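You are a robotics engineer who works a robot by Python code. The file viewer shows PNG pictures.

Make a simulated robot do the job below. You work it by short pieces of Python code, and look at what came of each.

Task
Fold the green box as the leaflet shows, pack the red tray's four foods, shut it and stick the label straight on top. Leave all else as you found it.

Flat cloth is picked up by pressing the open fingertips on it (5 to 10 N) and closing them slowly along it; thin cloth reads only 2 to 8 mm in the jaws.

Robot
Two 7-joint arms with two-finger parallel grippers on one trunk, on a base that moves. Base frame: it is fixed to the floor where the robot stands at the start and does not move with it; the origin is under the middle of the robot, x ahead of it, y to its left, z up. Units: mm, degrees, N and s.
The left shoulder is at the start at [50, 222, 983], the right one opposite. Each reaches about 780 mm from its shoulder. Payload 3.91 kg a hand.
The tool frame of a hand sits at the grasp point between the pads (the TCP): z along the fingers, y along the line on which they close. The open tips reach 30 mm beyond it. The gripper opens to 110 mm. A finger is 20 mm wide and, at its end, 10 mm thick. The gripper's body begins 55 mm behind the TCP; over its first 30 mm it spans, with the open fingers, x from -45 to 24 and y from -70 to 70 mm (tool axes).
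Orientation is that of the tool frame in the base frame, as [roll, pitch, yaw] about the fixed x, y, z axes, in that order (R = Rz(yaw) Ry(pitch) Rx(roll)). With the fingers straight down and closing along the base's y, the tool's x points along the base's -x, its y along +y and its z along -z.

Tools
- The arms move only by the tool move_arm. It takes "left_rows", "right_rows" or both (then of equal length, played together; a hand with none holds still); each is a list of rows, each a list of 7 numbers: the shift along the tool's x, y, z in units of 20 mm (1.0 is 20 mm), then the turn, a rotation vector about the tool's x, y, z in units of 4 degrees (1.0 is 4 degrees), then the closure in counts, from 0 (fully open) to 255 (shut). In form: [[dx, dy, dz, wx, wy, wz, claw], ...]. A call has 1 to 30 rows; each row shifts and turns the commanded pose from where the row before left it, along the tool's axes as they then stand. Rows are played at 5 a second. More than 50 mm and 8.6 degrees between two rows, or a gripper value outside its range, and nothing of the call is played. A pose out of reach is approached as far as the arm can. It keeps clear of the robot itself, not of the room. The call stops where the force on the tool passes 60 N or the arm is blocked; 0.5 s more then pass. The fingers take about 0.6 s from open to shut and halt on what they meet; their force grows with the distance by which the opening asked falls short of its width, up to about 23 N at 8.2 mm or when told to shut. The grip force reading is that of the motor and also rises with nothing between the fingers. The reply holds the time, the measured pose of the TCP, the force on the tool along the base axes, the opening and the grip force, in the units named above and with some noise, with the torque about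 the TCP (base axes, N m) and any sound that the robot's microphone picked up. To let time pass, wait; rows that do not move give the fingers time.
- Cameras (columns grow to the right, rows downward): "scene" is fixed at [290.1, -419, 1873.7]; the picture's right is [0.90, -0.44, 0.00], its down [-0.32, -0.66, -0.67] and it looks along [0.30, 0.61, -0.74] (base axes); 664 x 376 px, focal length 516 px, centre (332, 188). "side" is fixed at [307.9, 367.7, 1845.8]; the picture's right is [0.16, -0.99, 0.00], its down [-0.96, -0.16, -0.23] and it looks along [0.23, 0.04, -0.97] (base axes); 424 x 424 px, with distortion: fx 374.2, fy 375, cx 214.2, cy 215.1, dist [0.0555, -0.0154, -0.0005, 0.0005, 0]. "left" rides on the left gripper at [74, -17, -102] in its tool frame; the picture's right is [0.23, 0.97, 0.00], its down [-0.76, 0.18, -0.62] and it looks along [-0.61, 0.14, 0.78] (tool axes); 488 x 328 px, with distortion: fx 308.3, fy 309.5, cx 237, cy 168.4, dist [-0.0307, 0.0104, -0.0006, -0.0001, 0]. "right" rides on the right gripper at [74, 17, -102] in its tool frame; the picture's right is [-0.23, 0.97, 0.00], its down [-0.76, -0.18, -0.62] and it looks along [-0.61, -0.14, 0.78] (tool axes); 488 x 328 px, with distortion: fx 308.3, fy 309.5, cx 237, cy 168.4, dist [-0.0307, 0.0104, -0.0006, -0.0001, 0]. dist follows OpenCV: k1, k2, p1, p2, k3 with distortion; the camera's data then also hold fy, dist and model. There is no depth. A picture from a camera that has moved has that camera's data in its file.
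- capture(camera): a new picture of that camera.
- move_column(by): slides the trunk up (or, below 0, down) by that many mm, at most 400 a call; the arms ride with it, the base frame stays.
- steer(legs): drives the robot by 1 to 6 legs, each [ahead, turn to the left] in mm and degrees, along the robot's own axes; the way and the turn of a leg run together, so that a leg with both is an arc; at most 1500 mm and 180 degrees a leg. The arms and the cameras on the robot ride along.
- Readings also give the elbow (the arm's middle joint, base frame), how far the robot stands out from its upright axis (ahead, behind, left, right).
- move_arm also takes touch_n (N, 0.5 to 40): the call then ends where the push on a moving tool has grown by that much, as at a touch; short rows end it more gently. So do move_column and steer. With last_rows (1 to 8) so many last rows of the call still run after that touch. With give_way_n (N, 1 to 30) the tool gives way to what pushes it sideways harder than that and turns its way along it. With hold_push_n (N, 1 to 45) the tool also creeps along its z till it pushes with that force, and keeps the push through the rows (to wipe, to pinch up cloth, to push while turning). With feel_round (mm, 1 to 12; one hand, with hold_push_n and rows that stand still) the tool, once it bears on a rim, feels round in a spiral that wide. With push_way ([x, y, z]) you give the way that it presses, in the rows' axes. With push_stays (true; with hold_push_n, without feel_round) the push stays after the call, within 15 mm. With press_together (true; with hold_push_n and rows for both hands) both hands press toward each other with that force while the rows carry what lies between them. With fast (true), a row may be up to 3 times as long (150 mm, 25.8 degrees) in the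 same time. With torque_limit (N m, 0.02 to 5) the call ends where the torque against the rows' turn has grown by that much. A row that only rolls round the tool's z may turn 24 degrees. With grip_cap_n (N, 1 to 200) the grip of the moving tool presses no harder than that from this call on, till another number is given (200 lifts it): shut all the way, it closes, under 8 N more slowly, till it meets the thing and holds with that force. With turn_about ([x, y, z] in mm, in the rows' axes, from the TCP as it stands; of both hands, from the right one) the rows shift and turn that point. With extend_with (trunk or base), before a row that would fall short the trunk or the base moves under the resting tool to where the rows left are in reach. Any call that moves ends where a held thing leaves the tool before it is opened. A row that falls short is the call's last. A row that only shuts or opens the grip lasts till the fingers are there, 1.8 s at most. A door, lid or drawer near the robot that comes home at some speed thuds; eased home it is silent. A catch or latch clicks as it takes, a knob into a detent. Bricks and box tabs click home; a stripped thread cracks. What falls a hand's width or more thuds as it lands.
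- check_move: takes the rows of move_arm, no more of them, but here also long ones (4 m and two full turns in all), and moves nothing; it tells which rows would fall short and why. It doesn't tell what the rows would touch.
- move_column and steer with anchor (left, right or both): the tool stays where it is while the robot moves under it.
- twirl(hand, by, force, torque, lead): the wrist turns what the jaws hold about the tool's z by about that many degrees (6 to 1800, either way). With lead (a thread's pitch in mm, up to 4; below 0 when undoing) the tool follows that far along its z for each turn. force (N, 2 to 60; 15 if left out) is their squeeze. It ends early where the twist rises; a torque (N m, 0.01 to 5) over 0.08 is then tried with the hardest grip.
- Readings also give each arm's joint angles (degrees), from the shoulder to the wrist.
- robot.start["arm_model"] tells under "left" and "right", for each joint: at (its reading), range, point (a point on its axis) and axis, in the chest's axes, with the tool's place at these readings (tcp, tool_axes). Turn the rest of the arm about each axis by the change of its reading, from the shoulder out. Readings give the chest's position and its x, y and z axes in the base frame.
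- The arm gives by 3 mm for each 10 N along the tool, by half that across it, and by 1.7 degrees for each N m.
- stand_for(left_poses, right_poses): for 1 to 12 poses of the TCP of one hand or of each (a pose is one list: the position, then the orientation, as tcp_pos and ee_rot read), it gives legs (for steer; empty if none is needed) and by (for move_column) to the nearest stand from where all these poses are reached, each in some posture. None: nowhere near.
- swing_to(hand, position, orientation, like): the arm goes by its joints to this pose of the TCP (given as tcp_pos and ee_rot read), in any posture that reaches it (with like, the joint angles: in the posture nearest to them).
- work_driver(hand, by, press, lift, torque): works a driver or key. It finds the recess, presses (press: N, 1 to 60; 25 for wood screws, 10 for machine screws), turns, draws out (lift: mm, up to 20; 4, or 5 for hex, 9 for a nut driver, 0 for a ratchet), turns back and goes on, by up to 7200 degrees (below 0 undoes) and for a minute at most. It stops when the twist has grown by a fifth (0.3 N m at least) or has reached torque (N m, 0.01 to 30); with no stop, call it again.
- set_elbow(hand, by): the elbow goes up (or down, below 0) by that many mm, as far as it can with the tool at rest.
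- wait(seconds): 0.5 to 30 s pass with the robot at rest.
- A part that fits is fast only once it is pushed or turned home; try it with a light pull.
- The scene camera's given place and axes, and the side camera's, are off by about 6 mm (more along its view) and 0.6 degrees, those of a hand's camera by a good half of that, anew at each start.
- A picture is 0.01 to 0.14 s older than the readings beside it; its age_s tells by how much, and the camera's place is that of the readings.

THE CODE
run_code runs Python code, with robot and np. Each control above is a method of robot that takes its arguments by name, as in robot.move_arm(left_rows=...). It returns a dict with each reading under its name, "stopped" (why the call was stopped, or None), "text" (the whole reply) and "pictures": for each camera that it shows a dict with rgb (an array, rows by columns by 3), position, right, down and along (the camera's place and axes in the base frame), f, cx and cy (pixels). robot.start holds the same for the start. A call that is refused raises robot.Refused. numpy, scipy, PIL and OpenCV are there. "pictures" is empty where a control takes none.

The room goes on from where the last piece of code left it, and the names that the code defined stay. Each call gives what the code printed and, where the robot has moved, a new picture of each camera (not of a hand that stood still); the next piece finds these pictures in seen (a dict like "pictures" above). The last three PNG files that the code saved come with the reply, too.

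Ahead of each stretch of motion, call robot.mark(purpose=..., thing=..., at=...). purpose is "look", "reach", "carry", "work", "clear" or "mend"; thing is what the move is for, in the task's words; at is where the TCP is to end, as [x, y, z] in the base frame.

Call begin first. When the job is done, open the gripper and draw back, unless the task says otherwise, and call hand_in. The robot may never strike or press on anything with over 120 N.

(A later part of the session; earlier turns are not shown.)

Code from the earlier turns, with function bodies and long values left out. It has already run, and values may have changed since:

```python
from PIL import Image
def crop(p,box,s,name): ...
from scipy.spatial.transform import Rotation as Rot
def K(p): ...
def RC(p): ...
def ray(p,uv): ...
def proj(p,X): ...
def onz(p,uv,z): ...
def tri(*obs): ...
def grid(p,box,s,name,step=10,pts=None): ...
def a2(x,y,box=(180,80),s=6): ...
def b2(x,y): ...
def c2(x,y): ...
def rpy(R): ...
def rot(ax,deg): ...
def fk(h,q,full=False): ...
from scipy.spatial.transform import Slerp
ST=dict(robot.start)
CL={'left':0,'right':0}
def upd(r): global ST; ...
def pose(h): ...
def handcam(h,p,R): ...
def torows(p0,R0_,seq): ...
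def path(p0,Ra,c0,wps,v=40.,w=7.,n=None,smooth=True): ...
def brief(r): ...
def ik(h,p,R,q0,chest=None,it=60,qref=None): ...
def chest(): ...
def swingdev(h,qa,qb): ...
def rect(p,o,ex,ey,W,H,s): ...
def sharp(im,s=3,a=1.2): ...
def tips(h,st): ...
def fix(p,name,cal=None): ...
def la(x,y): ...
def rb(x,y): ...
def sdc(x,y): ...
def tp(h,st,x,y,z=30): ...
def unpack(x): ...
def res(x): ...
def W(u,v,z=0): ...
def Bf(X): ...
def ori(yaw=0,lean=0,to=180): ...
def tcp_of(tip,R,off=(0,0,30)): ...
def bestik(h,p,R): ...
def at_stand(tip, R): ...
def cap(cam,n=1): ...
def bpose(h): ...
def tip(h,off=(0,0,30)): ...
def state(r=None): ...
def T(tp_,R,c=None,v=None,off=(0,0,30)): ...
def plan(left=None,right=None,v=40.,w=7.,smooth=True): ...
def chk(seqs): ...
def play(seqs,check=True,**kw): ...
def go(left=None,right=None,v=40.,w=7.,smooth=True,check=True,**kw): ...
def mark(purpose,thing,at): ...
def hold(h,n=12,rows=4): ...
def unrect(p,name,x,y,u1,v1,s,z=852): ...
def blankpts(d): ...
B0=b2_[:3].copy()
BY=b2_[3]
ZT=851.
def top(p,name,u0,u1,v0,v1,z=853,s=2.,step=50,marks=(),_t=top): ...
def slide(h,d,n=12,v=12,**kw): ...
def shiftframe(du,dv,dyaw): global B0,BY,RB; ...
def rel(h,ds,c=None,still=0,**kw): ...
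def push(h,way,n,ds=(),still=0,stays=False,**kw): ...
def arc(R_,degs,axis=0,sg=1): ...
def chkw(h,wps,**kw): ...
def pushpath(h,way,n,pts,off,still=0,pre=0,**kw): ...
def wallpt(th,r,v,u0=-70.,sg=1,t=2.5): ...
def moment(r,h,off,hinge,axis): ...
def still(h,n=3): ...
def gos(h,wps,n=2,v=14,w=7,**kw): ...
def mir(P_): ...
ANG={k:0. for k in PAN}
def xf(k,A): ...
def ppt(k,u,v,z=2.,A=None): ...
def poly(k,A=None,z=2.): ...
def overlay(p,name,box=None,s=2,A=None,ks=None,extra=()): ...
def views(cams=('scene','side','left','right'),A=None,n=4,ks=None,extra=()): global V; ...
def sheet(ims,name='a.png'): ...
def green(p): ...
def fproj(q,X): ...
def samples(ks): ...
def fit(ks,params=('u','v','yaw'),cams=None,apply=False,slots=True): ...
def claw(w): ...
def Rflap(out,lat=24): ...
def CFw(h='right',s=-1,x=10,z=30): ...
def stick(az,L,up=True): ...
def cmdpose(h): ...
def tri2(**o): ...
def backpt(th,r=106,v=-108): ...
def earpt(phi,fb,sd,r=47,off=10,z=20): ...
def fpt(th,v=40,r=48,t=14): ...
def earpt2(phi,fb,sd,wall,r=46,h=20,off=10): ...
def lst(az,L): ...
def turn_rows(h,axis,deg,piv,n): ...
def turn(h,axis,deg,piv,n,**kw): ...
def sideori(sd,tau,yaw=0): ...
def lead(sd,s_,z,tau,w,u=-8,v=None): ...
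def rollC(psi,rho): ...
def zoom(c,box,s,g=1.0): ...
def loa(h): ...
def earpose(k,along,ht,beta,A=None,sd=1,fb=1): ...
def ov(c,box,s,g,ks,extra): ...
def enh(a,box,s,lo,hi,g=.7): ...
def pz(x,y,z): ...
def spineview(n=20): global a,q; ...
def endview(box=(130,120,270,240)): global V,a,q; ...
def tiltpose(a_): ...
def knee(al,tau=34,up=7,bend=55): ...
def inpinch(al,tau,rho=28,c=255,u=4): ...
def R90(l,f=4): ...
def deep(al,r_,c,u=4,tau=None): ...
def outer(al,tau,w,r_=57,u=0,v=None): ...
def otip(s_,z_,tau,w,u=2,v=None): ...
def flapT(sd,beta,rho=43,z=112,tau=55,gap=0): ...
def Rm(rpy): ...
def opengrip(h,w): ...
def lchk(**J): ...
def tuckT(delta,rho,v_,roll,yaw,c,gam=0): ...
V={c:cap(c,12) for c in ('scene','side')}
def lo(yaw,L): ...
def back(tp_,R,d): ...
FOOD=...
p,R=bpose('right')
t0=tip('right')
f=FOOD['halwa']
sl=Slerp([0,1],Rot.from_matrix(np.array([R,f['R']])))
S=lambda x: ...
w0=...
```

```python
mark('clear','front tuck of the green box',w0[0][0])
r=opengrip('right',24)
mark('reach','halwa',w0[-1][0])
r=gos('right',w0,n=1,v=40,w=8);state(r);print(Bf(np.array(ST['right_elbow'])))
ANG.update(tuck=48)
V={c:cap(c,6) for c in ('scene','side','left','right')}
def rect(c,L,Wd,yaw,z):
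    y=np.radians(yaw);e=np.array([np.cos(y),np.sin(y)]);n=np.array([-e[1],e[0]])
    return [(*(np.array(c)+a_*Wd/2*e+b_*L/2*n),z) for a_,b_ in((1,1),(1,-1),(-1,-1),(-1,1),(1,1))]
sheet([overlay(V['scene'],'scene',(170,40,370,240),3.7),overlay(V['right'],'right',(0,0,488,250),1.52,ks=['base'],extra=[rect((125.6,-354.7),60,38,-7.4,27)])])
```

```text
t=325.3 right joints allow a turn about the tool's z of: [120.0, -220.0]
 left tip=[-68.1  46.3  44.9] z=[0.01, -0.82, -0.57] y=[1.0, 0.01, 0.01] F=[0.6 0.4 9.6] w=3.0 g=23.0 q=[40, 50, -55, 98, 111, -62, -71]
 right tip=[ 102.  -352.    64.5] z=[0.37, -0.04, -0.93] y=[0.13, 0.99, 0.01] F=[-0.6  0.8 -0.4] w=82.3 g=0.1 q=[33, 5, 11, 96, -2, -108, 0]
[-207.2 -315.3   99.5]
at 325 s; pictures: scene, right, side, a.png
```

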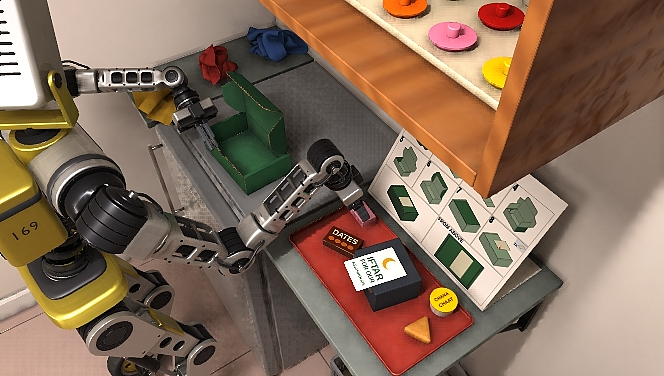

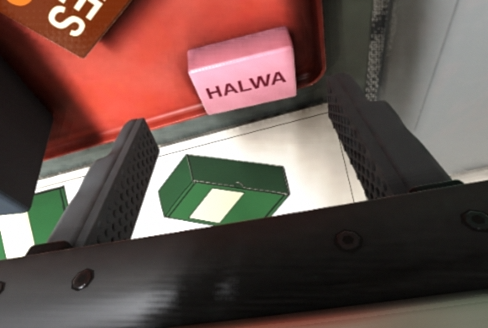

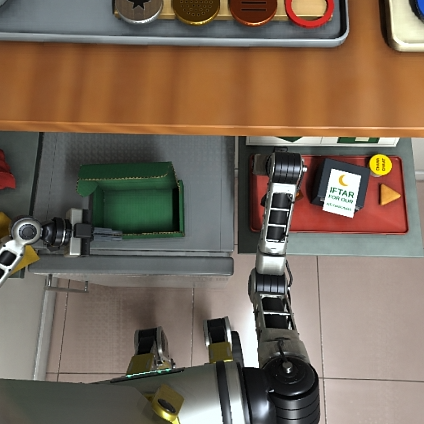

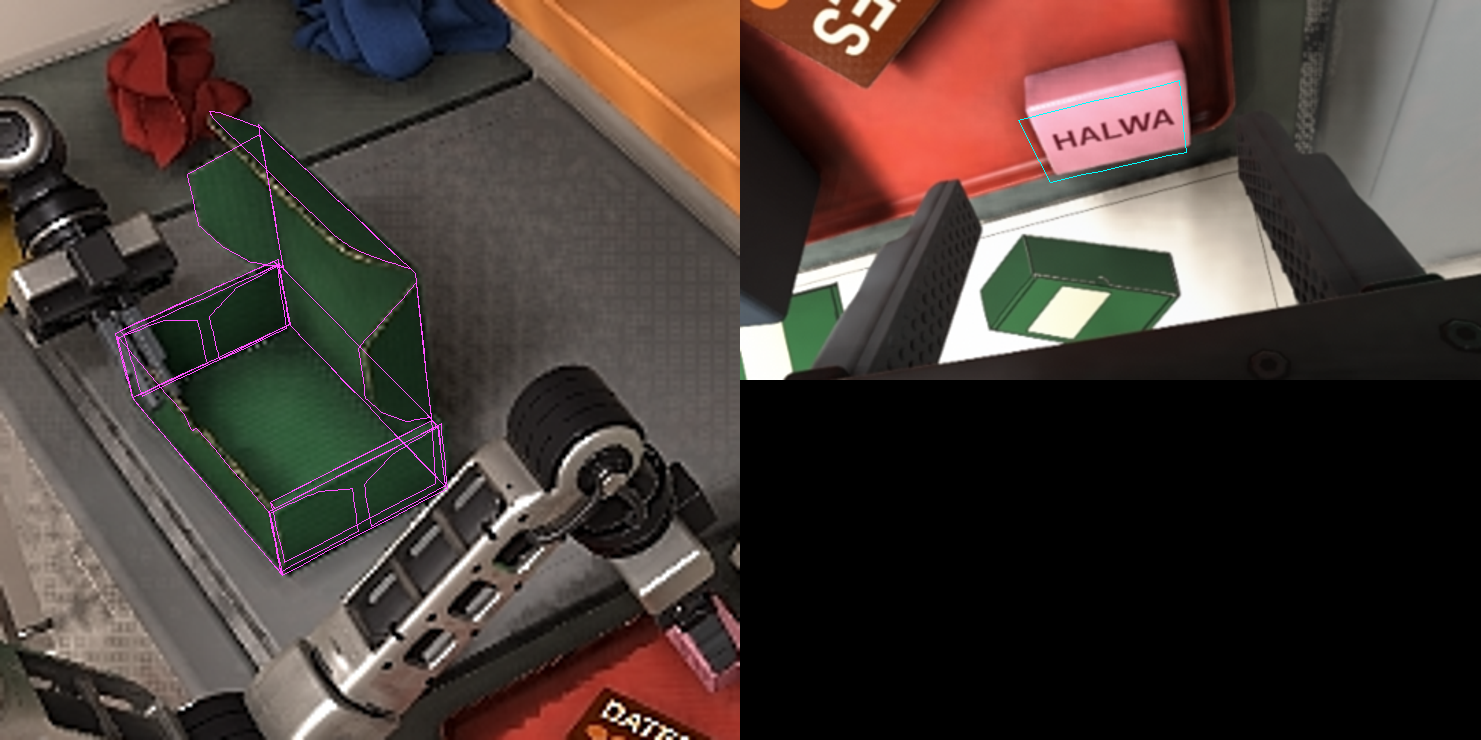

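```python
state()
V={c:cap(c,4) for c in ('scene','side','left','right')}
ex=[rect((125.6,-354.7),60,38,-7.4,26),rect((34.4,-394.4),83,48,21,22)]
overlay(V['right'],'right',None,2,extra=ex).save('a.png')
Image.fromarray(V['scene']['rgb']).resize((1328,752),Image.BICUBIC).save('b.png')
Image.fromarray(V['side']['rgb']).resize((848,848),Image.BICUBIC).save('c.png')
print(Bf(ST['right_elbow']),Bf(ST['left_elbow']),ST['chest position'],ST['trunk travel left (down, up)'])
```

```text
left tip=[-68.1  46.3  44.9] z=[0.01, -0.82, -0.57] y=[1.0, 0.01, 0.01] F=[0.6 0.4 9.6] w=3.0 g=23.0 q=[40, 50, -55, 98, 111, -62, -71]
 right tip=[ 102.  -352.    64.5] z=[0.37, -0.04, -0.93] y=[0.13, 0.99, 0.01] F=[-0.6  0.8 -0.4] w=82.3 g=0.1 q=[33, 5, 11, 96, -2, -108, 0]
[-207.2 -315.3   99.5] [-321.5  369.7  189.7] [72.6, 421.3, 1188.6] [-430.0, 53.0]
at 325 s; pictures: a.png, b.png, c.png
```

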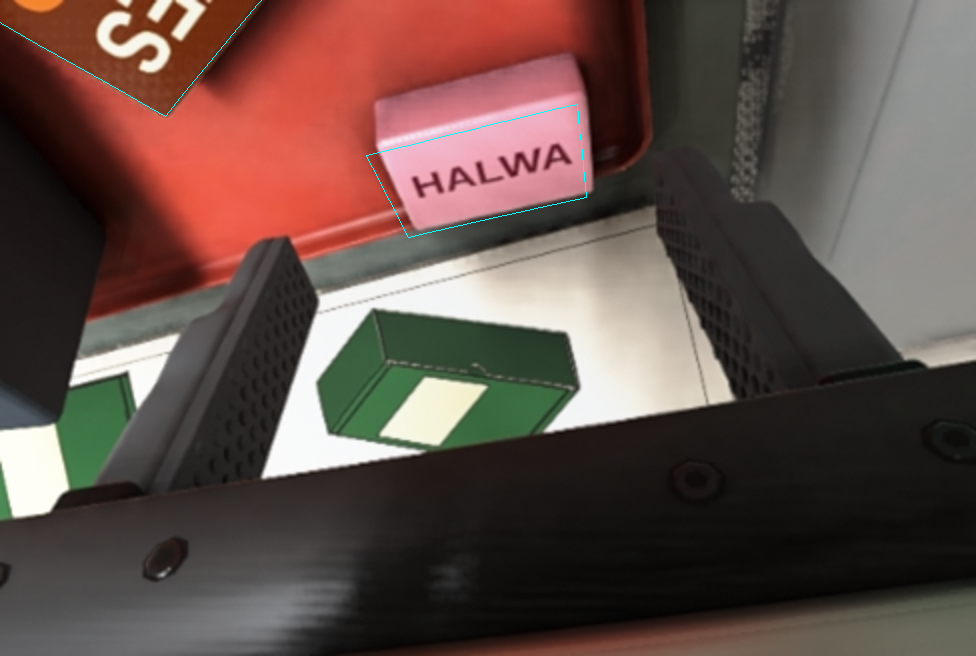

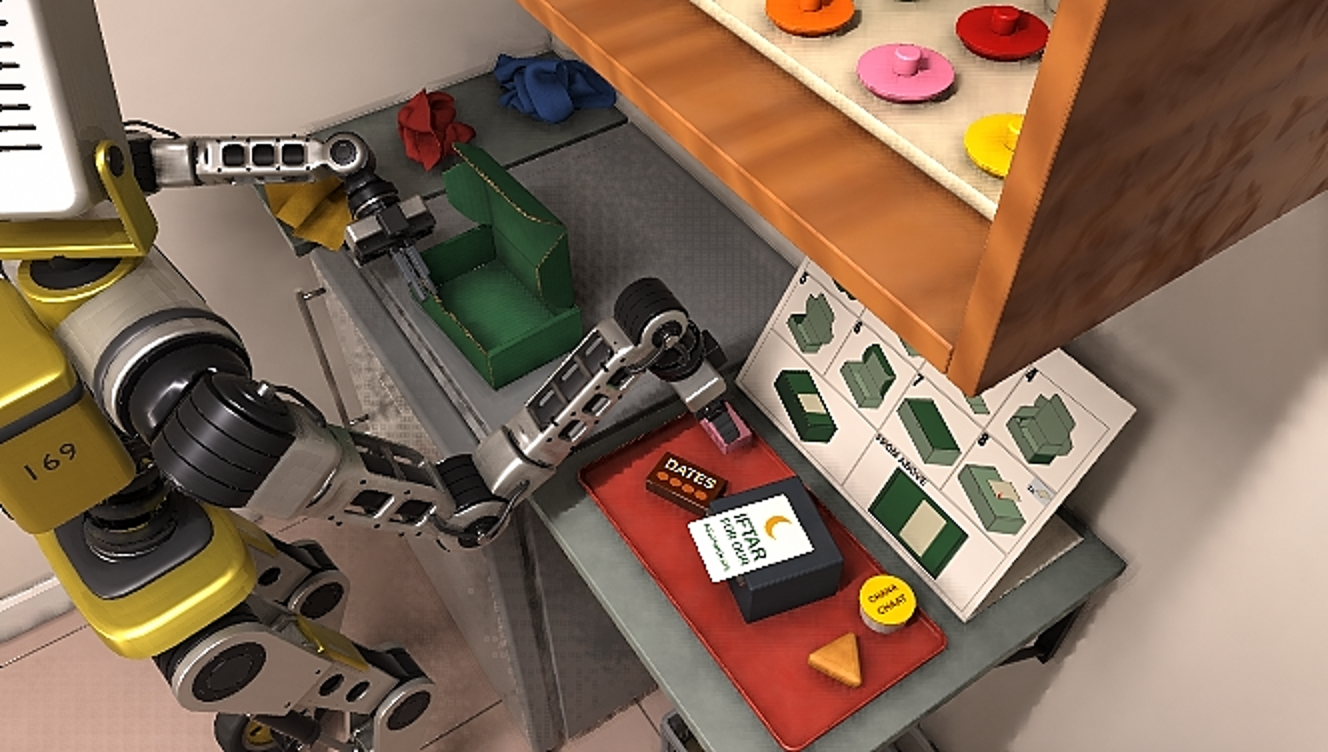

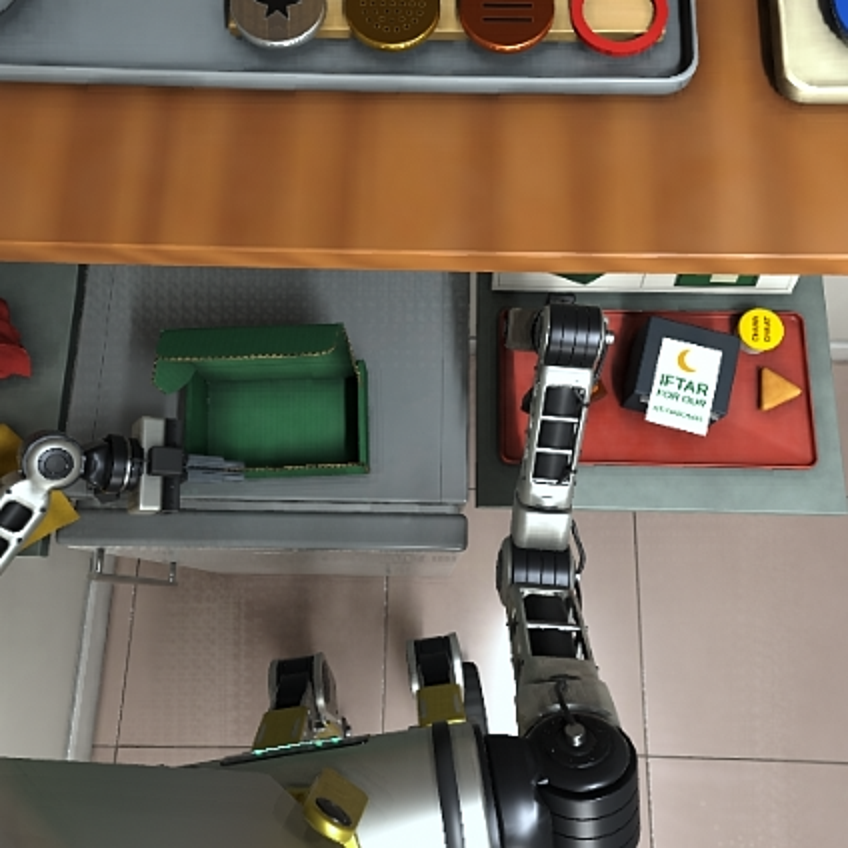

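```python
f=FOOD['halwa'];f['p']=(124.5,-353,9)
mark('reach','halwa',f['p'])
r=go(right=[T(f['p'],f['R'],claw(80))],v=20);state(r)
CL['right']=255
r=upd(robot.move_arm(right_rows=[[0,0,0,0,0,0,255]],grip_cap_n=12));state(r)
print(Bf(ST['right_elbow']))
```

```text
t=326.8 right joints allow a turn about the tool's z of: [130.0, -220.0]
 left tip=[-68.1  46.3  44.9] z=[0.01, -0.82, -0.57] y=[1.0, 0.01, 0.01] F=[-0.6  1.   8.7] w=3.0 g=22.9 q=[40, 50, -55, 98, 111, -62, -71]
 right tip=[ 126.  -353.6    9.3] z=[0.38, -0.05, -0.93] y=[0.13, 0.99, 0.0] F=[ 1.4 -2.3  1. ] w=80.4 g=0.1 q=[31, 5, 11, 87, -2, -96, 1]
t=328.3 right joints allow a turn about the tool's z of: [130.0, -220.0]
 left tip=[-68.1  46.3  44.9] z=[0.01, -0.82, -0.57] y=[1.0, 0.01, 0.01] F=[-0.6  0.3  9.3] w=3.0 g=23.6 q=[40, 50, -55, 98, 111, -62, -71]
 right tip=[ 126.  -351.8   10.4] z=[0.38, -0.05, -0.92] y=[0.13, 0.99, -0.0] F=[-0.   0.4 -0.9] w=59.6 g=11.4 q=[31, 4, 11, 87, -2, -96, 1]
[-217.1 -312.    94.9]
at 328 s; pictures: scene, right, side
```

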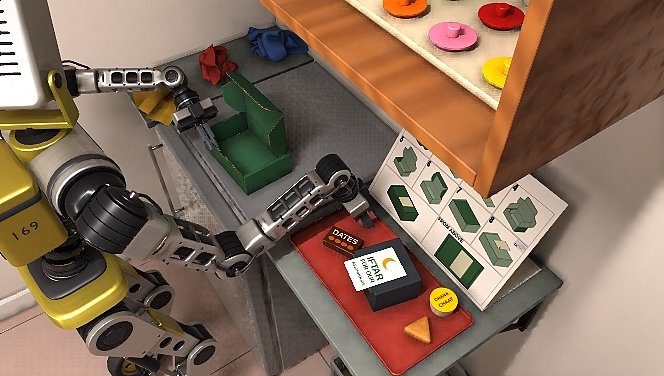

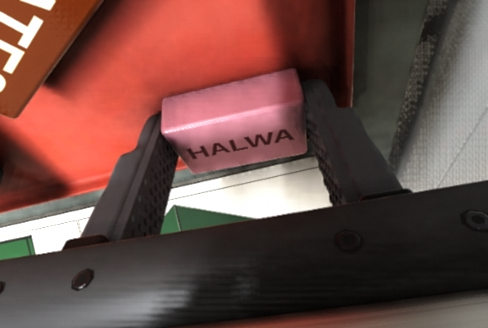

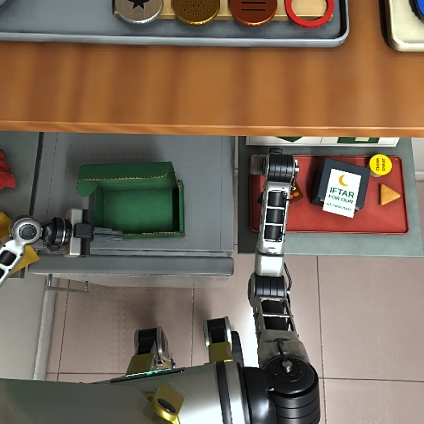

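```python
print(poly('fR').round(1)); print(poly('tuck').round(1))
f=FOOD['halwa'];Rt=f['Rt']
zg=tip('right')[2]
pl=np.array([35,-54,zg+1.5])
wps=[T((112,-345,60),f['R']),T((60,-280,100),f['R']),T((-15,-170,100),Rt),T((-15,-75,100),Rt),T(back(pl,Rt,70),Rt,v=25),T(back(pl,Rt,10),Rt,v=20)]
print(back(pl,Rt,70),chkw('right',wps))
V['side']=cap('side',4);V['scene']=cap('scene',4)
zoom_=Image.fromarray(V['scene']['rgb']).crop((150,60,420,260)).resize((1080,800),Image.BICUBIC);zoom_.save('a.png')
Image.fromarray(V['side']['rgb']).crop((0,140,330,290)).resize((1320,600),Image.BICUBIC).save('b.png')
```

```text
[[  68.4 -103.    68. ]
 [  44.9 -108.4   81.8]
 [  26.2 -112.7  103.7]
 [  12.4 -115.8  128.6]
 [  12.1 -115.8  174.6]
 [  67.5 -103.   193. ]]
[[ 67.4 -97.  201. ]
 [ 67.4  97.  201. ]
 [ 36.7  97.  228.2]
 [ 27.8  92.  236.1]
 [ 24.   80.  239.5]
 [ 24.  -80.  239.5]
 [ 27.8 -92.  236.1]
 [ 36.7 -97.  228.2]]
[  8.8 -54.   76.8] (14, 'every row is in reach')
at 328 s; pictures: scene, side, a.png, b.png
```

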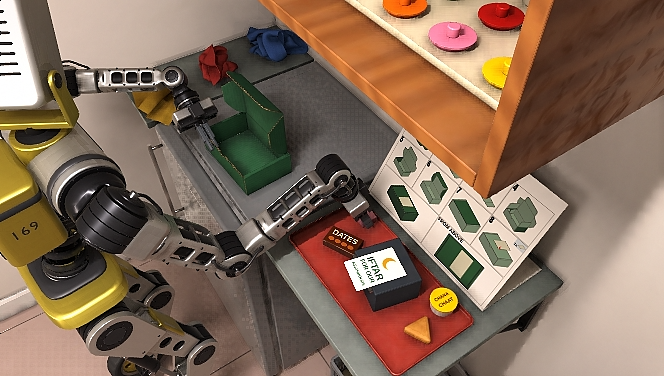

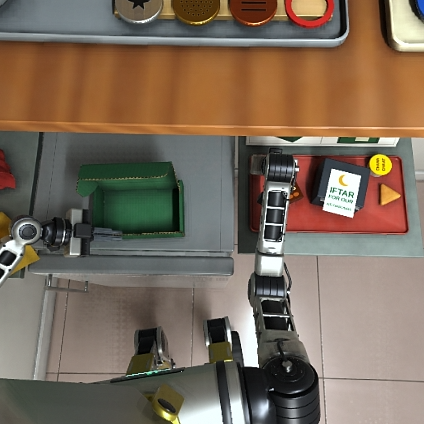

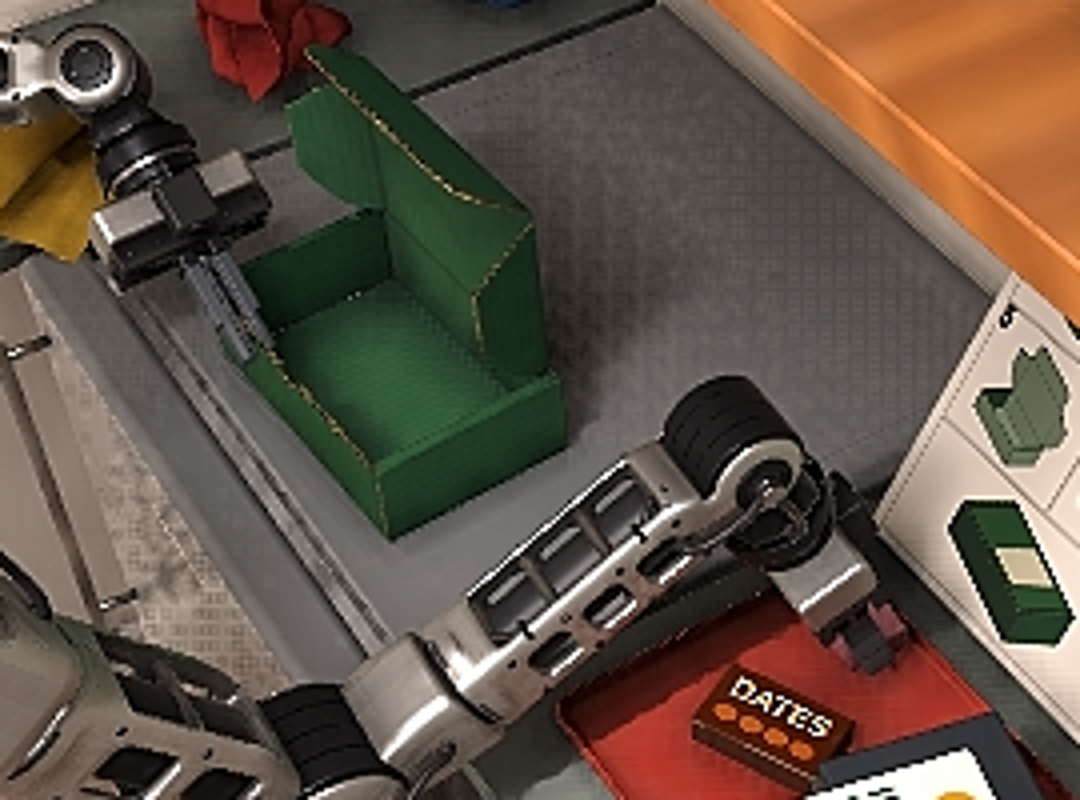

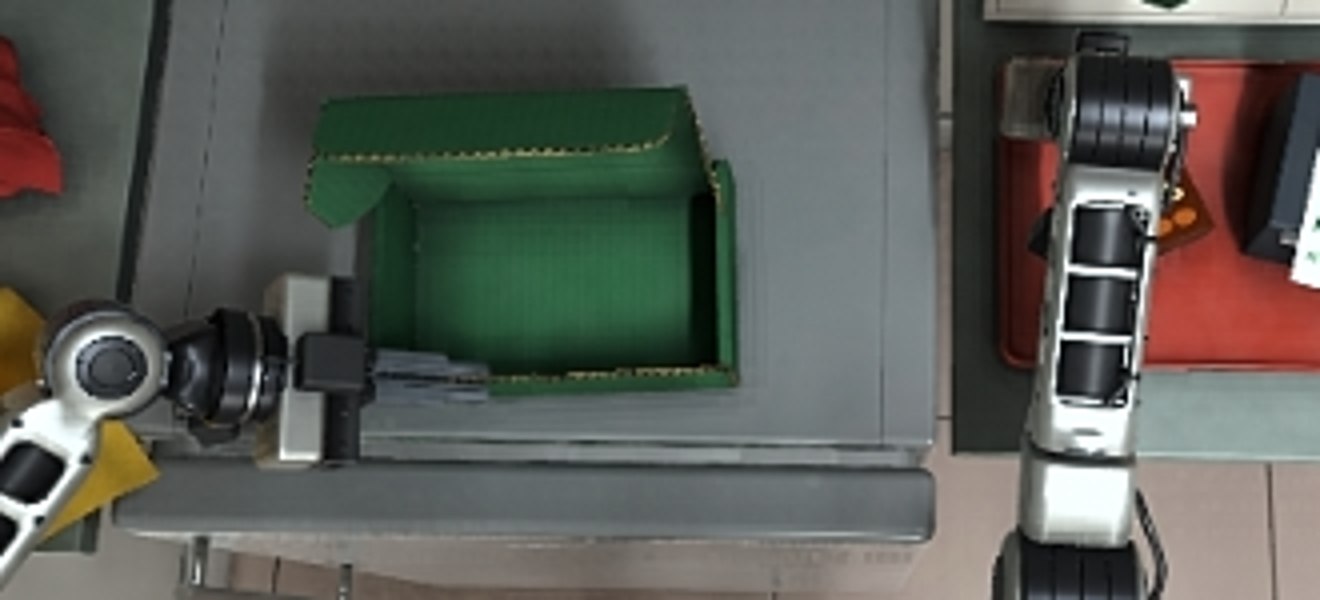

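```python
pl=np.array([31,-54,zg-0.5])
wps=[T((112,-345,60),f['R']),T((60,-280,100),f['R']),T((-18,-175,98),Rt),T((-15,-75,95),Rt),T(back(pl,Rt,68),Rt,v=25),T(back(pl,Rt,8),Rt,v=20)]
mark('carry','halwa',pl)
r=go(right=wps);state(r);print(Bf(ST['right_elbow']))
```

```text
t=333.9 right joints allow a turn about the tool's z of: [130.0, -270.0]
 left tip=[-68.1  46.3  44.9] z=[0.01, -0.82, -0.57] y=[1.0, 0.0, 0.01] F=[ 0.1 -0.1  8.6] w=3.0 g=23.0 q=[40, 50, -55, 98, 111, -62, -71]
 right tip=[ 26.8 -55.3  15. ] z=[0.38, 0.0, -0.93] y=[-0.0, 1.0, 0.0] F=[ 0.7  1.1 -0.4] w=59.6 g=11.2 q=[69, 16, -87, 92, 48, -85, 84]
[-110.2 -338.1  238.3]
at 334 s; pictures: scene, right, side
```

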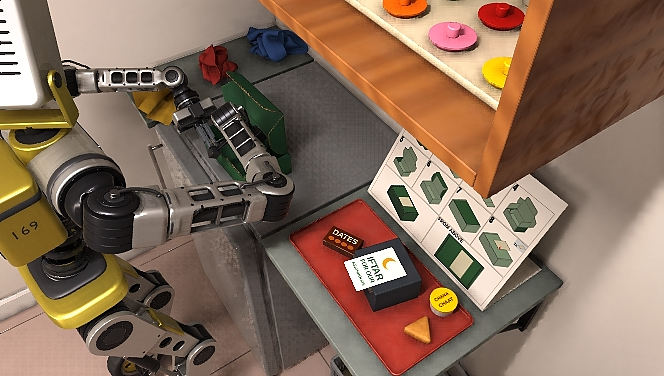

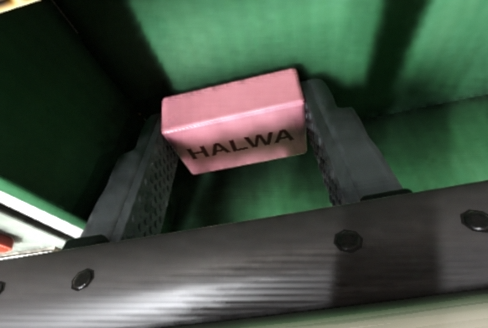

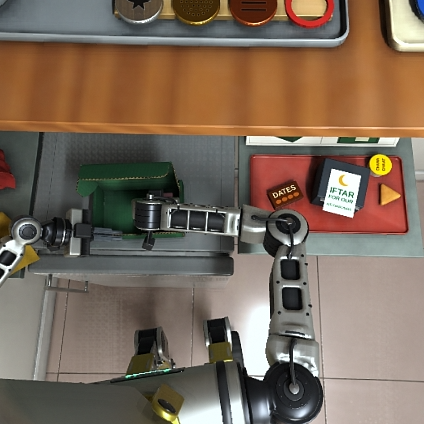

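```python
r=rel('right',[(1.5,0.5,-3),(1,0,-2.5),(0.5,0,-2),(0,0,-1.5)],touch_n=2.5);state(r)
```

```text
t=335.4 right joints allow a turn about the tool's z of: [130.0, -270.0] | stopped in row 4 (right hand): the force on the tool changed by as much as was asked; the commanded pose now lies on the row's line, as far along as the tool got
 left tip=[-67.9  46.4  44.9] z=[0.01, -0.82, -0.57] y=[1.0, 0.01, 0.01] F=[0.2 0.3 0.5] w=3.0 g=22.6 q=[40, 50, -55, 98, 111, -62, -71]
 right tip=[ 30.4 -52.3   9.1] z=[0.37, 0.0, -0.93] y=[-0.0, 1.0, 0.0] F=[-0.1  1.   0.1] w=59.6 g=10.2 q=[69, 15, -88, 91, 48, -84, 83]
at 335 s; pictures: scene, right, side
```

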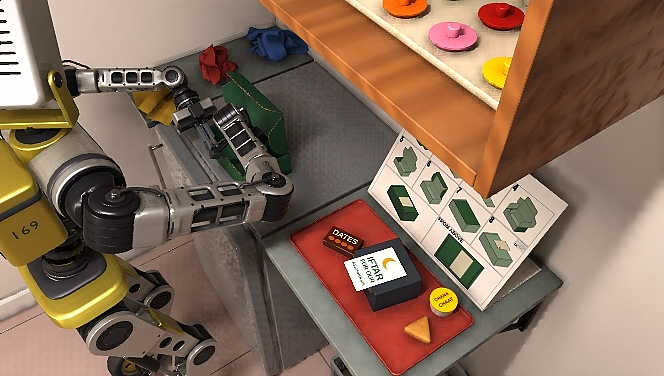

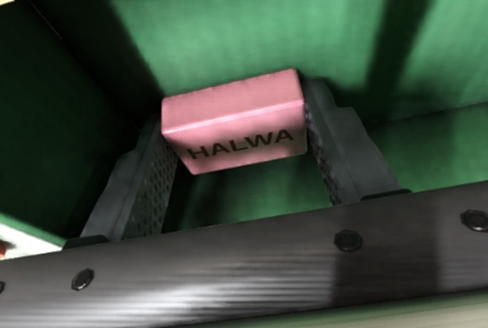

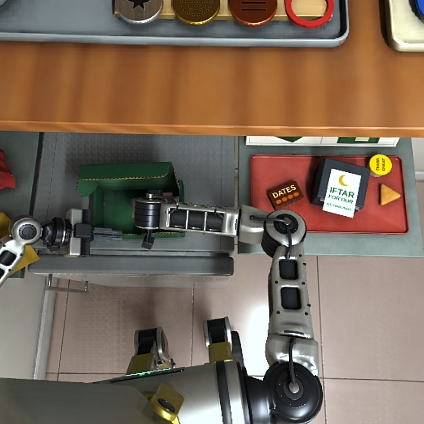

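```python
f=FOOD['chana chaat'];f['R']=lo(28,22);f['p']=(108,-654,15)
pre=back(f['p'],f['R'],85)
t0=tip('right')
wps=[T(back(t0,Rt,70),Rt,claw(70),v=30),T((-15,-75,98),Rt),T((-18,-175,105),Rt),T((10,-400,135),lo(12,22)),T((50,-610,135),f['R']),T(pre,f['R'],claw(73))]
print(pre,chkw('right',wps))
mark('clear','halwa',back(t0,Rt,70))
r=opengrip('right',70)
mark('reach','chana chaat',pre)
r=go(right=wps);state(r);print(Bf(ST['right_elbow']))
```

```text
[  79.9 -668.9   93.8] (19, 'every row is in reach')
t=340.4 right joints allow a turn about the tool's z of: [230.0, -110.0]
 left tip=[-68.1  46.4  44.8] z=[0.01, -0.82, -0.57] y=[1.0, 0.0, 0.01] F=[-0.6  0.2  0.8] w=3.0 g=22.9 q=[40, 50, -54, 99, 111, -62, -71]
 right tip=[  80.  -671.6   94. ] z=[0.33, 0.17, -0.93] y=[-0.47, 0.88, -0.0] F=[-0.3 -0.8 -1.1] w=73.3 g=0.0 q=[73, 69, -68, 37, 99, -77, -57]
[-239.2 -564.   305.2]
at 340 s; pictures: scene, right, side
```

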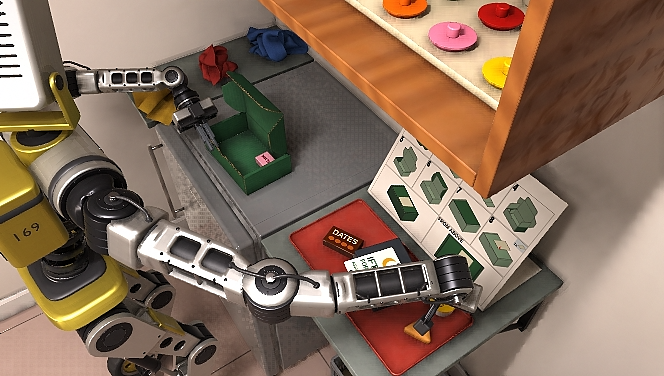

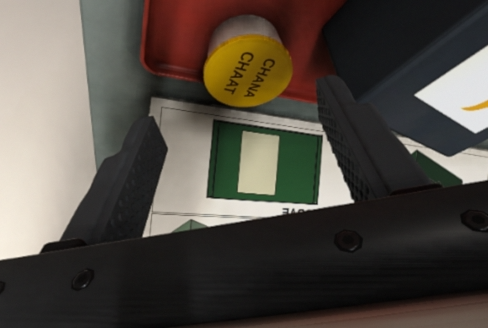

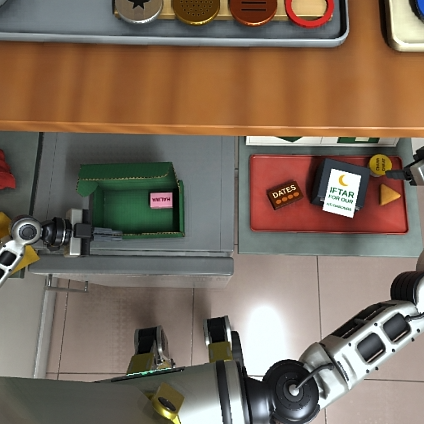

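```python
V={c:cap(c,4) for c in ('scene','side','right')}
def circ(c,r_,z): return [(c[0]+r_*np.cos(a),c[1]+r_*np.sin(a),z) for a in np.linspace(0,2*np.pi,25)]
DS=[(137,-492),(103,-606),(-3,-573),(29,-458),(137,-492)]
ex=[circ((108,-654),30.5,36),circ((108,-654),25,3),[(*x,80) for x in DS],[(*x,3) for x in DS]]
overlay(V['right'],'right',(100,0,488,240),3,ks=['front'],extra=ex).save('a.png')
enh(V['right']['rgb'],(190,100,340,225),7,0,200,1).save('b.png')
enh(V['right']['rgb'],(250,0,488,160),4,0,70,.8).save('c.png')
```

```text
at 340 s; pictures: a.png, b.png, c.png
```

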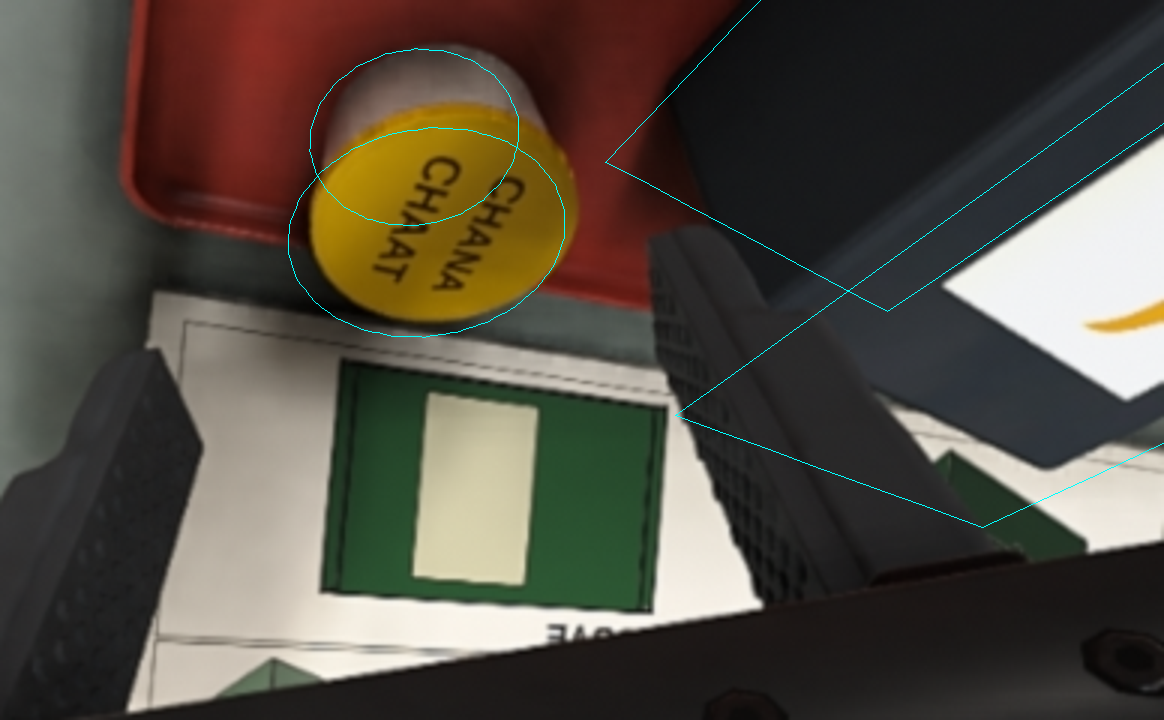

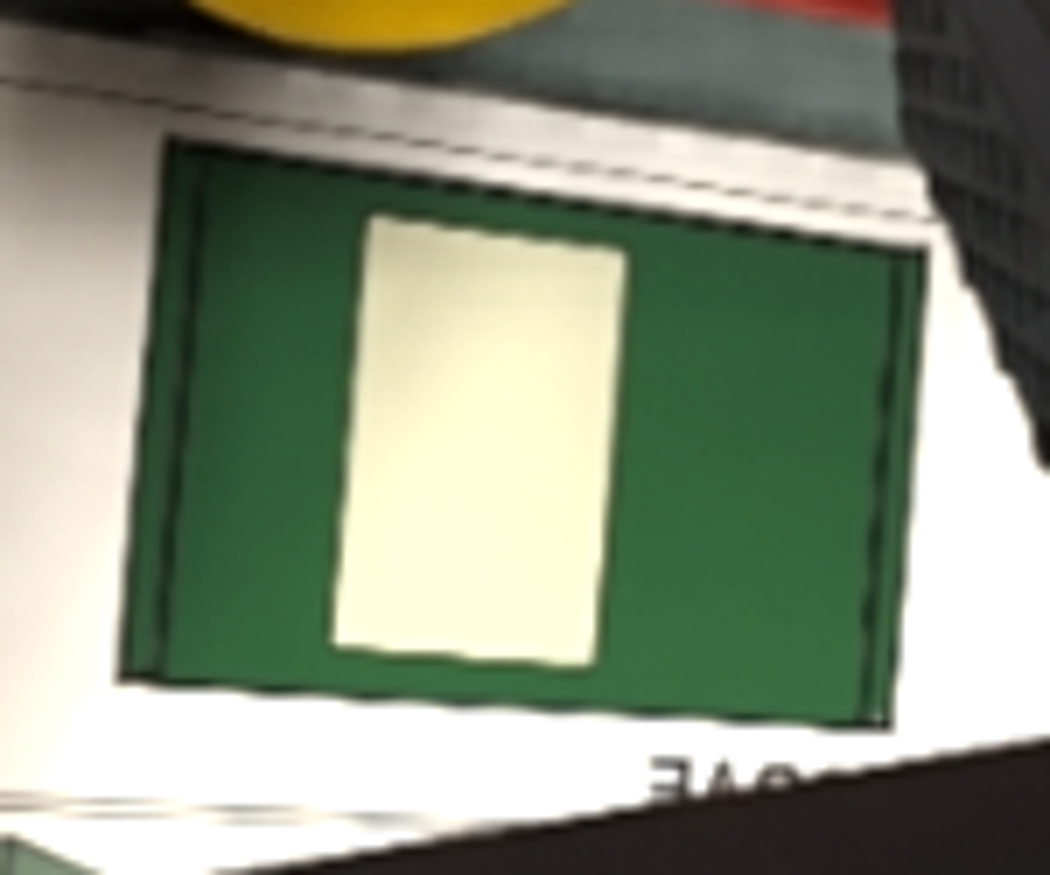

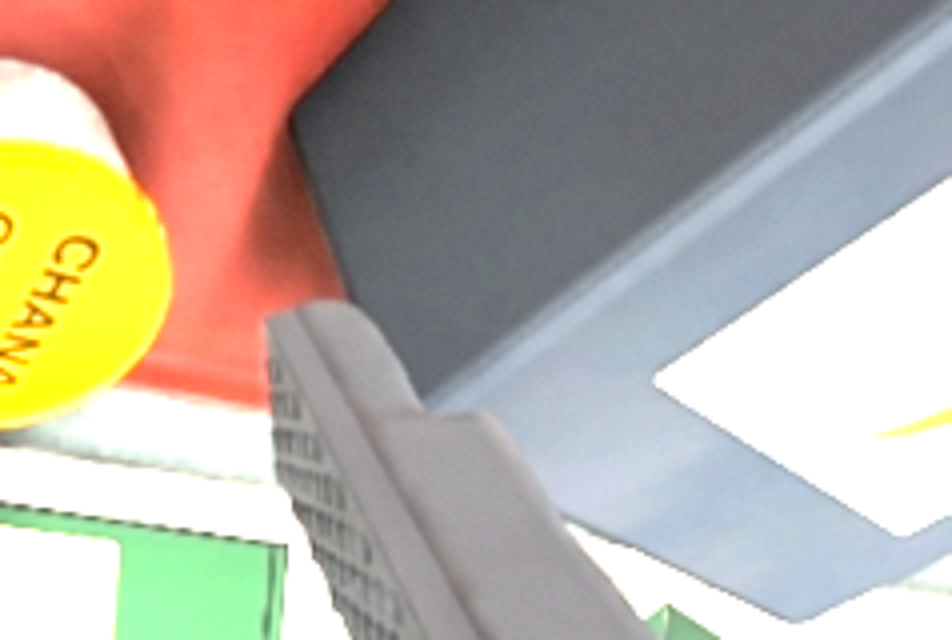

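```python
q=fix(V['right'],'right')
import inspect
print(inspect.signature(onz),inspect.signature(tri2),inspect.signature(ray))
print('disp bottom',Bf(onz(q,(323,29.5),ZT+3)))
a=V['right']['rgb'].astype(int)
m=((a[...,0]>90)&(a[...,1]>a[...,0]*.6)&(a[...,2]<a[...,1]*.35)).astype(np.uint8);m[:,320:]=0;m[115:]=0
import cv2
cn=max(cv2.findContours(m,cv2.RETR_EXTERNAL,cv2.CHAIN_APPROX_NONE)[0],key=len)[:,0,:].astype(float)
for z in(28,31,34,37):
    P=np.array([Bf(onz(q,x,ZT+z)) for x in cn])[:,:2]
    A_=np.c_[2*P,np.ones(len(P))];s=np.linalg.lstsq(A_,(P**2).sum(1),rcond=None)[0]
    print(z,s[:2],np.sqrt(s[2]+s[0]**2+s[1]**2))
for z in (70,75,80): print(z,'label corner',Bf(onz(q,(250+652/4,380/4),ZT+z)),Bf(onz(q,(250+903/4,538/4),ZT+z)),'disp',Bf(onz(q,(250+795/4,622/4),ZT+z)))
qs=fix(V['side'],'side');qc=fix(V['scene'],'scene')
print('side lid',[Bf(onz(qs,(380.2,164.5),ZT+z)) for z in (28,36)])
```

```text
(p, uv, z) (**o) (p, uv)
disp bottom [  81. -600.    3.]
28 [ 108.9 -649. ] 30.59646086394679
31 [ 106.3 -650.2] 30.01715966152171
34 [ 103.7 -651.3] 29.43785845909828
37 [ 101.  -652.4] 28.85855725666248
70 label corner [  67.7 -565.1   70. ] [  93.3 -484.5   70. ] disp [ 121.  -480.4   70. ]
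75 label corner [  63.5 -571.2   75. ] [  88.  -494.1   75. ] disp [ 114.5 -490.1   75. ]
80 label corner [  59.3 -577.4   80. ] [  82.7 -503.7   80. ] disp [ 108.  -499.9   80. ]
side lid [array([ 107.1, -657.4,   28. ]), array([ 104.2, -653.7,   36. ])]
at 340 s; pictures: none, as the robot has not moved
```

```python
f['R']=lo(37,22);f['p']=np.array((109,-649.5,14))
wps=[T(back(f['p'],f['R'],45),f['R'],claw(71),v=25),T(f['p'],f['R'],claw(71),v=15)]
print(chkw('right',wps))
mark('reach','chana chaat',f['p'])
r=go(right=wps);state(r)
```

```text
(5, 'right hand would fall short: row 3, 4 (row 3: the arm is stretched; short by 14.0 mm and 0.0 degrees; the last pose is in reach with the trunk moved by -100.0 mm; with extend_with the robot looks for a place from which the rows are in reach)')
Traceback (most recent call last):
  File "code168", line 5, in <module>
    r=go(right=wps);state(r)
  File "code25", line 47, in go
    return play(plan(left,right,v,w,smooth),check,**kw)
  File "code25", line 38, in play
    if 'every row' not in t: raise RuntimeError(t)
                             ^^^^^^^^^^^^^^^^^^^^^
RuntimeError: right hand would fall short: row 3, 4 (row 3: the arm is stretched; short by 14.0 mm and 0.0 degrees; the last pose is in reach with the trunk moved by -100.0 mm; with extend_with the robot looks for a place from which the rows are in reach)
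at 340 s; pictures: scene, side
```

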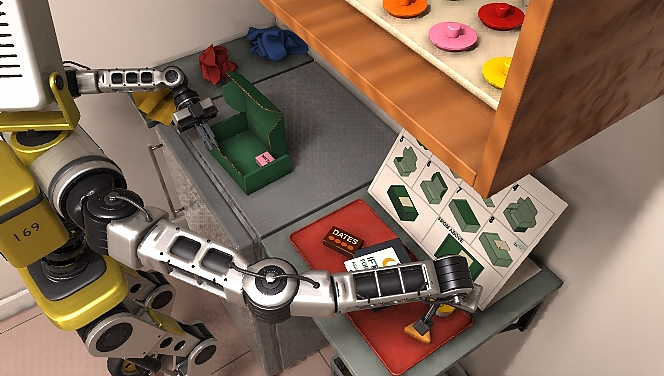

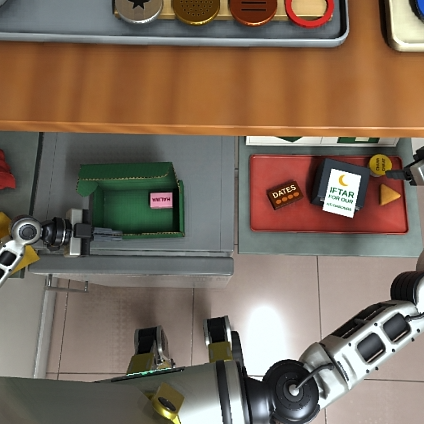

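```python
for yaw,L in[(33,22),(30,22),(28,22),(26,22),(33,26),(30,26),(28,26)]:
    R=lo(yaw,L);y=np.radians(yaw);d=np.array([np.cos(y),np.sin(y)]);n=np.array([-d[1],d[0]])
    p=np.r_[np.array([105,-652.5])+d*17*np.tan(np.radians(L))*.6,14]
    cl=[]
    for dist,th in((0,10),(30,21),(70,22)):
        c=back(p,R,dist)[:2]+n*(35+th)+d*9.3
        cl.append(-(c-[81,-600])@np.array([.297,.955]))
    print(yaw,L,p,np.round(cl,1),lchk(right=[T(p,R)])[:130])
```

```text
33 22 [ 108.5 -650.3   14. ] [ 3.9  5.5 16.4] right hand would fall short: row 1 (row 1: the arm is stretched; short by 9.0 mm and 0.0 degrees; the last pose is in reach with t
30 22 [ 108.6 -650.4   14. ] [ 2.6  3.4 13.7] every row is in reach
28 22 [ 108.6 -650.6   14. ] [ 1.8  2.  12. ] every row is in reach
26 22 [ 108.7 -650.7   14. ] [ 1.   0.7 10.3] every row is in reach
33 26 [ 109.2 -649.8   14. ] [ 3.3  6.4 19.2] every row is in reach
30 26 [ 109.3 -650.    14. ] [ 2.   4.2 16.4] every row is in reach
28 26 [ 109.4 -650.2   14. ] [ 1.2  2.8 14.6] every row is in reach
at 340 s; pictures: scene, side
```

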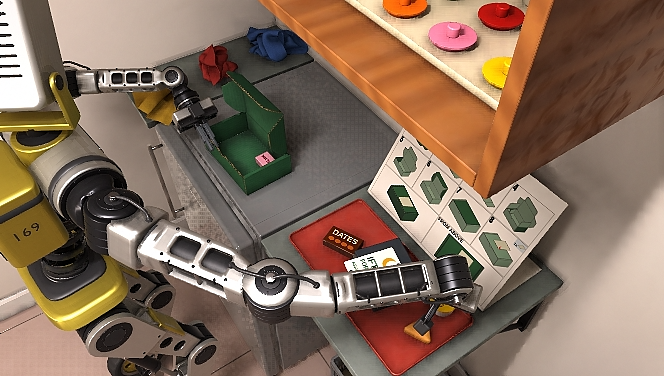

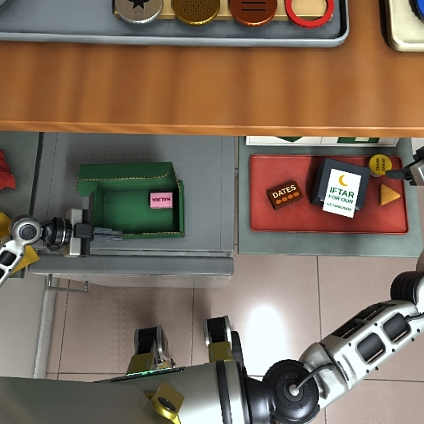

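```python
f['R']=lo(32,26);f['Rt']=lo(0,26);f['p']=np.array((109.2,-649.8,14))
wps=[T(back(f['p'],f['R'],50),f['R'],claw(72),v=25),T(f['p'],f['R'],claw(72),v=14)]
print(chkw('right',wps))
mark('reach','chana chaat',f['p'])
r=go(right=wps);state(r)
```

```text
(6, 'every row is in reach')
t=342.1 right joints allow a turn about the tool's z of: [250.0, -90.0]
 left tip=[-68.   46.4  44.8] z=[0.01, -0.82, -0.57] y=[1.0, 0.01, 0.01] F=[0.4 0.2 0.1] w=3.0 g=23.2 q=[40, 50, -54, 99, 111, -62, -71]
 right tip=[ 109.2 -648.4   13.4] z=[0.37, 0.23, -0.9] y=[-0.53, 0.85, -0.0] F=[0.2 0.2 0.3] w=72.5 g=0.1 q=[68, 53, -64, 10, 105, -71, -77]
at 342 s; pictures: scene, right, side
```

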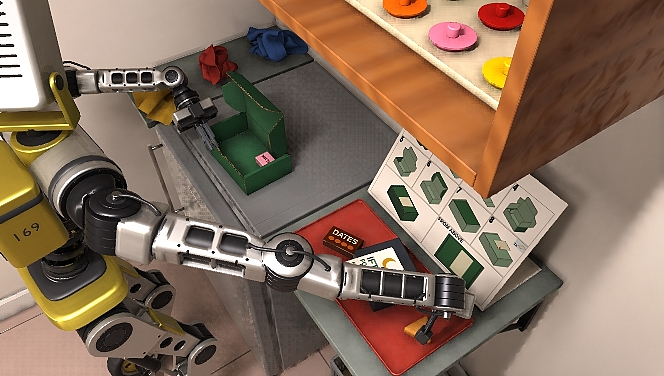

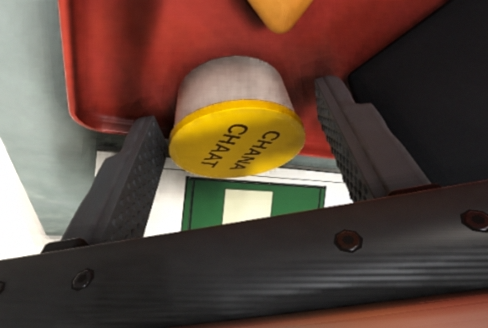

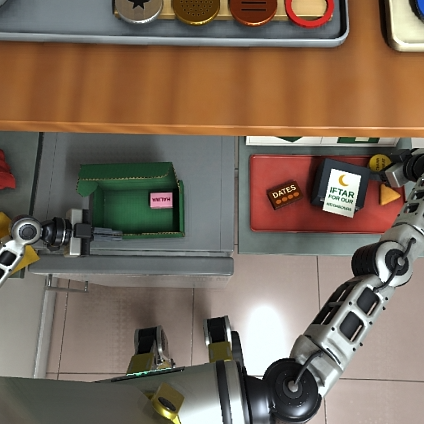

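```python
CL['right']=255
r=upd(robot.move_arm(right_rows=[[0,0,0,0,0,0,255]],grip_cap_n=12));state(r)
zg=tip('right')[2];t0=tip('right');Rt=lo(12,26);pl=np.array([37,28,zg-0.5])
wps=[T(back(t0,f['R'],35)+[0,0,8],f['R'],v=25),T(back(t0,f['R'],100)+[0,0,10],f['R']),T((30,-560,135),lo(24,26)),T((-10,-350,130),Rt),T((-22,-170,108),Rt),T((-15,-30,100),Rt),T(back(pl,Rt,72),Rt,v=25),T(back(pl,Rt,7),Rt,v=20)]
print(back(pl,Rt,72),chkw('right',wps))
```

```text
t=343.6 right joints allow a turn about the tool's z of: [250.0, -90.0]
 left tip=[-68.   46.4  44.8] z=[0.01, -0.82, -0.57] y=[1.0, 0.01, 0.01] F=[-0.9 -0.5  0.6] w=3.0 g=22.9 q=[40, 50, -54, 99, 111, -62, -71]
 right tip=[ 108.8 -648.8   13.5] z=[0.37, 0.23, -0.9] y=[-0.53, 0.85, -0.0] F=[-0.5 -0.2 -0.4] w=57.7 g=10.5 q=[68, 53, -64, 10, 105, -72, -77]
[ 6.1 21.4 77.7] (27, 'every row is in reach')
at 344 s; pictures: scene, right, side
```

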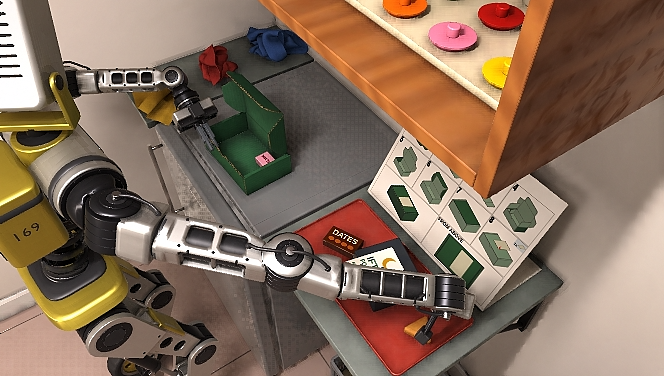

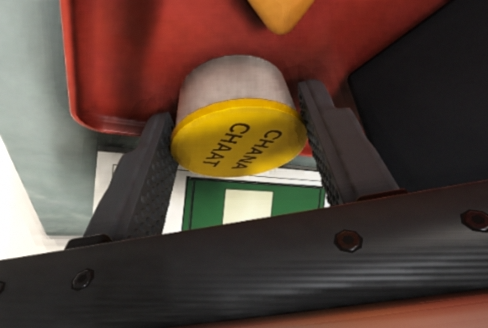

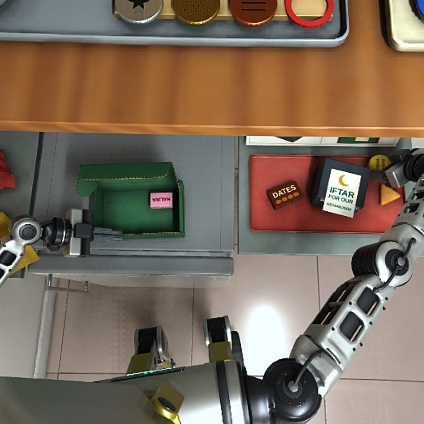

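```python
mark('carry','chana chaat',pl)
r=go(right=wps);state(r);print(Bf(ST['right_elbow']))
```

```text
t=349.4 right joints allow a turn about the tool's z of: [140.0, -260.0]
 left tip=[-68.   46.4  44.8] z=[0.01, -0.82, -0.57] y=[1.0, 0.01, 0.01] F=[-0.8 -0.4  1.2] w=3.0 g=22.9 q=[40, 50, -54, 99, 111, -62, -71]
 right tip=[37.9 27.9 21.4] z=[0.43, 0.09, -0.9] y=[-0.2, 0.98, 0.0] F=[ 0.1  0.6 -0.1] w=57.7 g=10.5 q=[69, 4, -85, 81, 44, -81, 72]
[-111.9 -276.5  226.6]
at 349 s; pictures: scene, right, side
```

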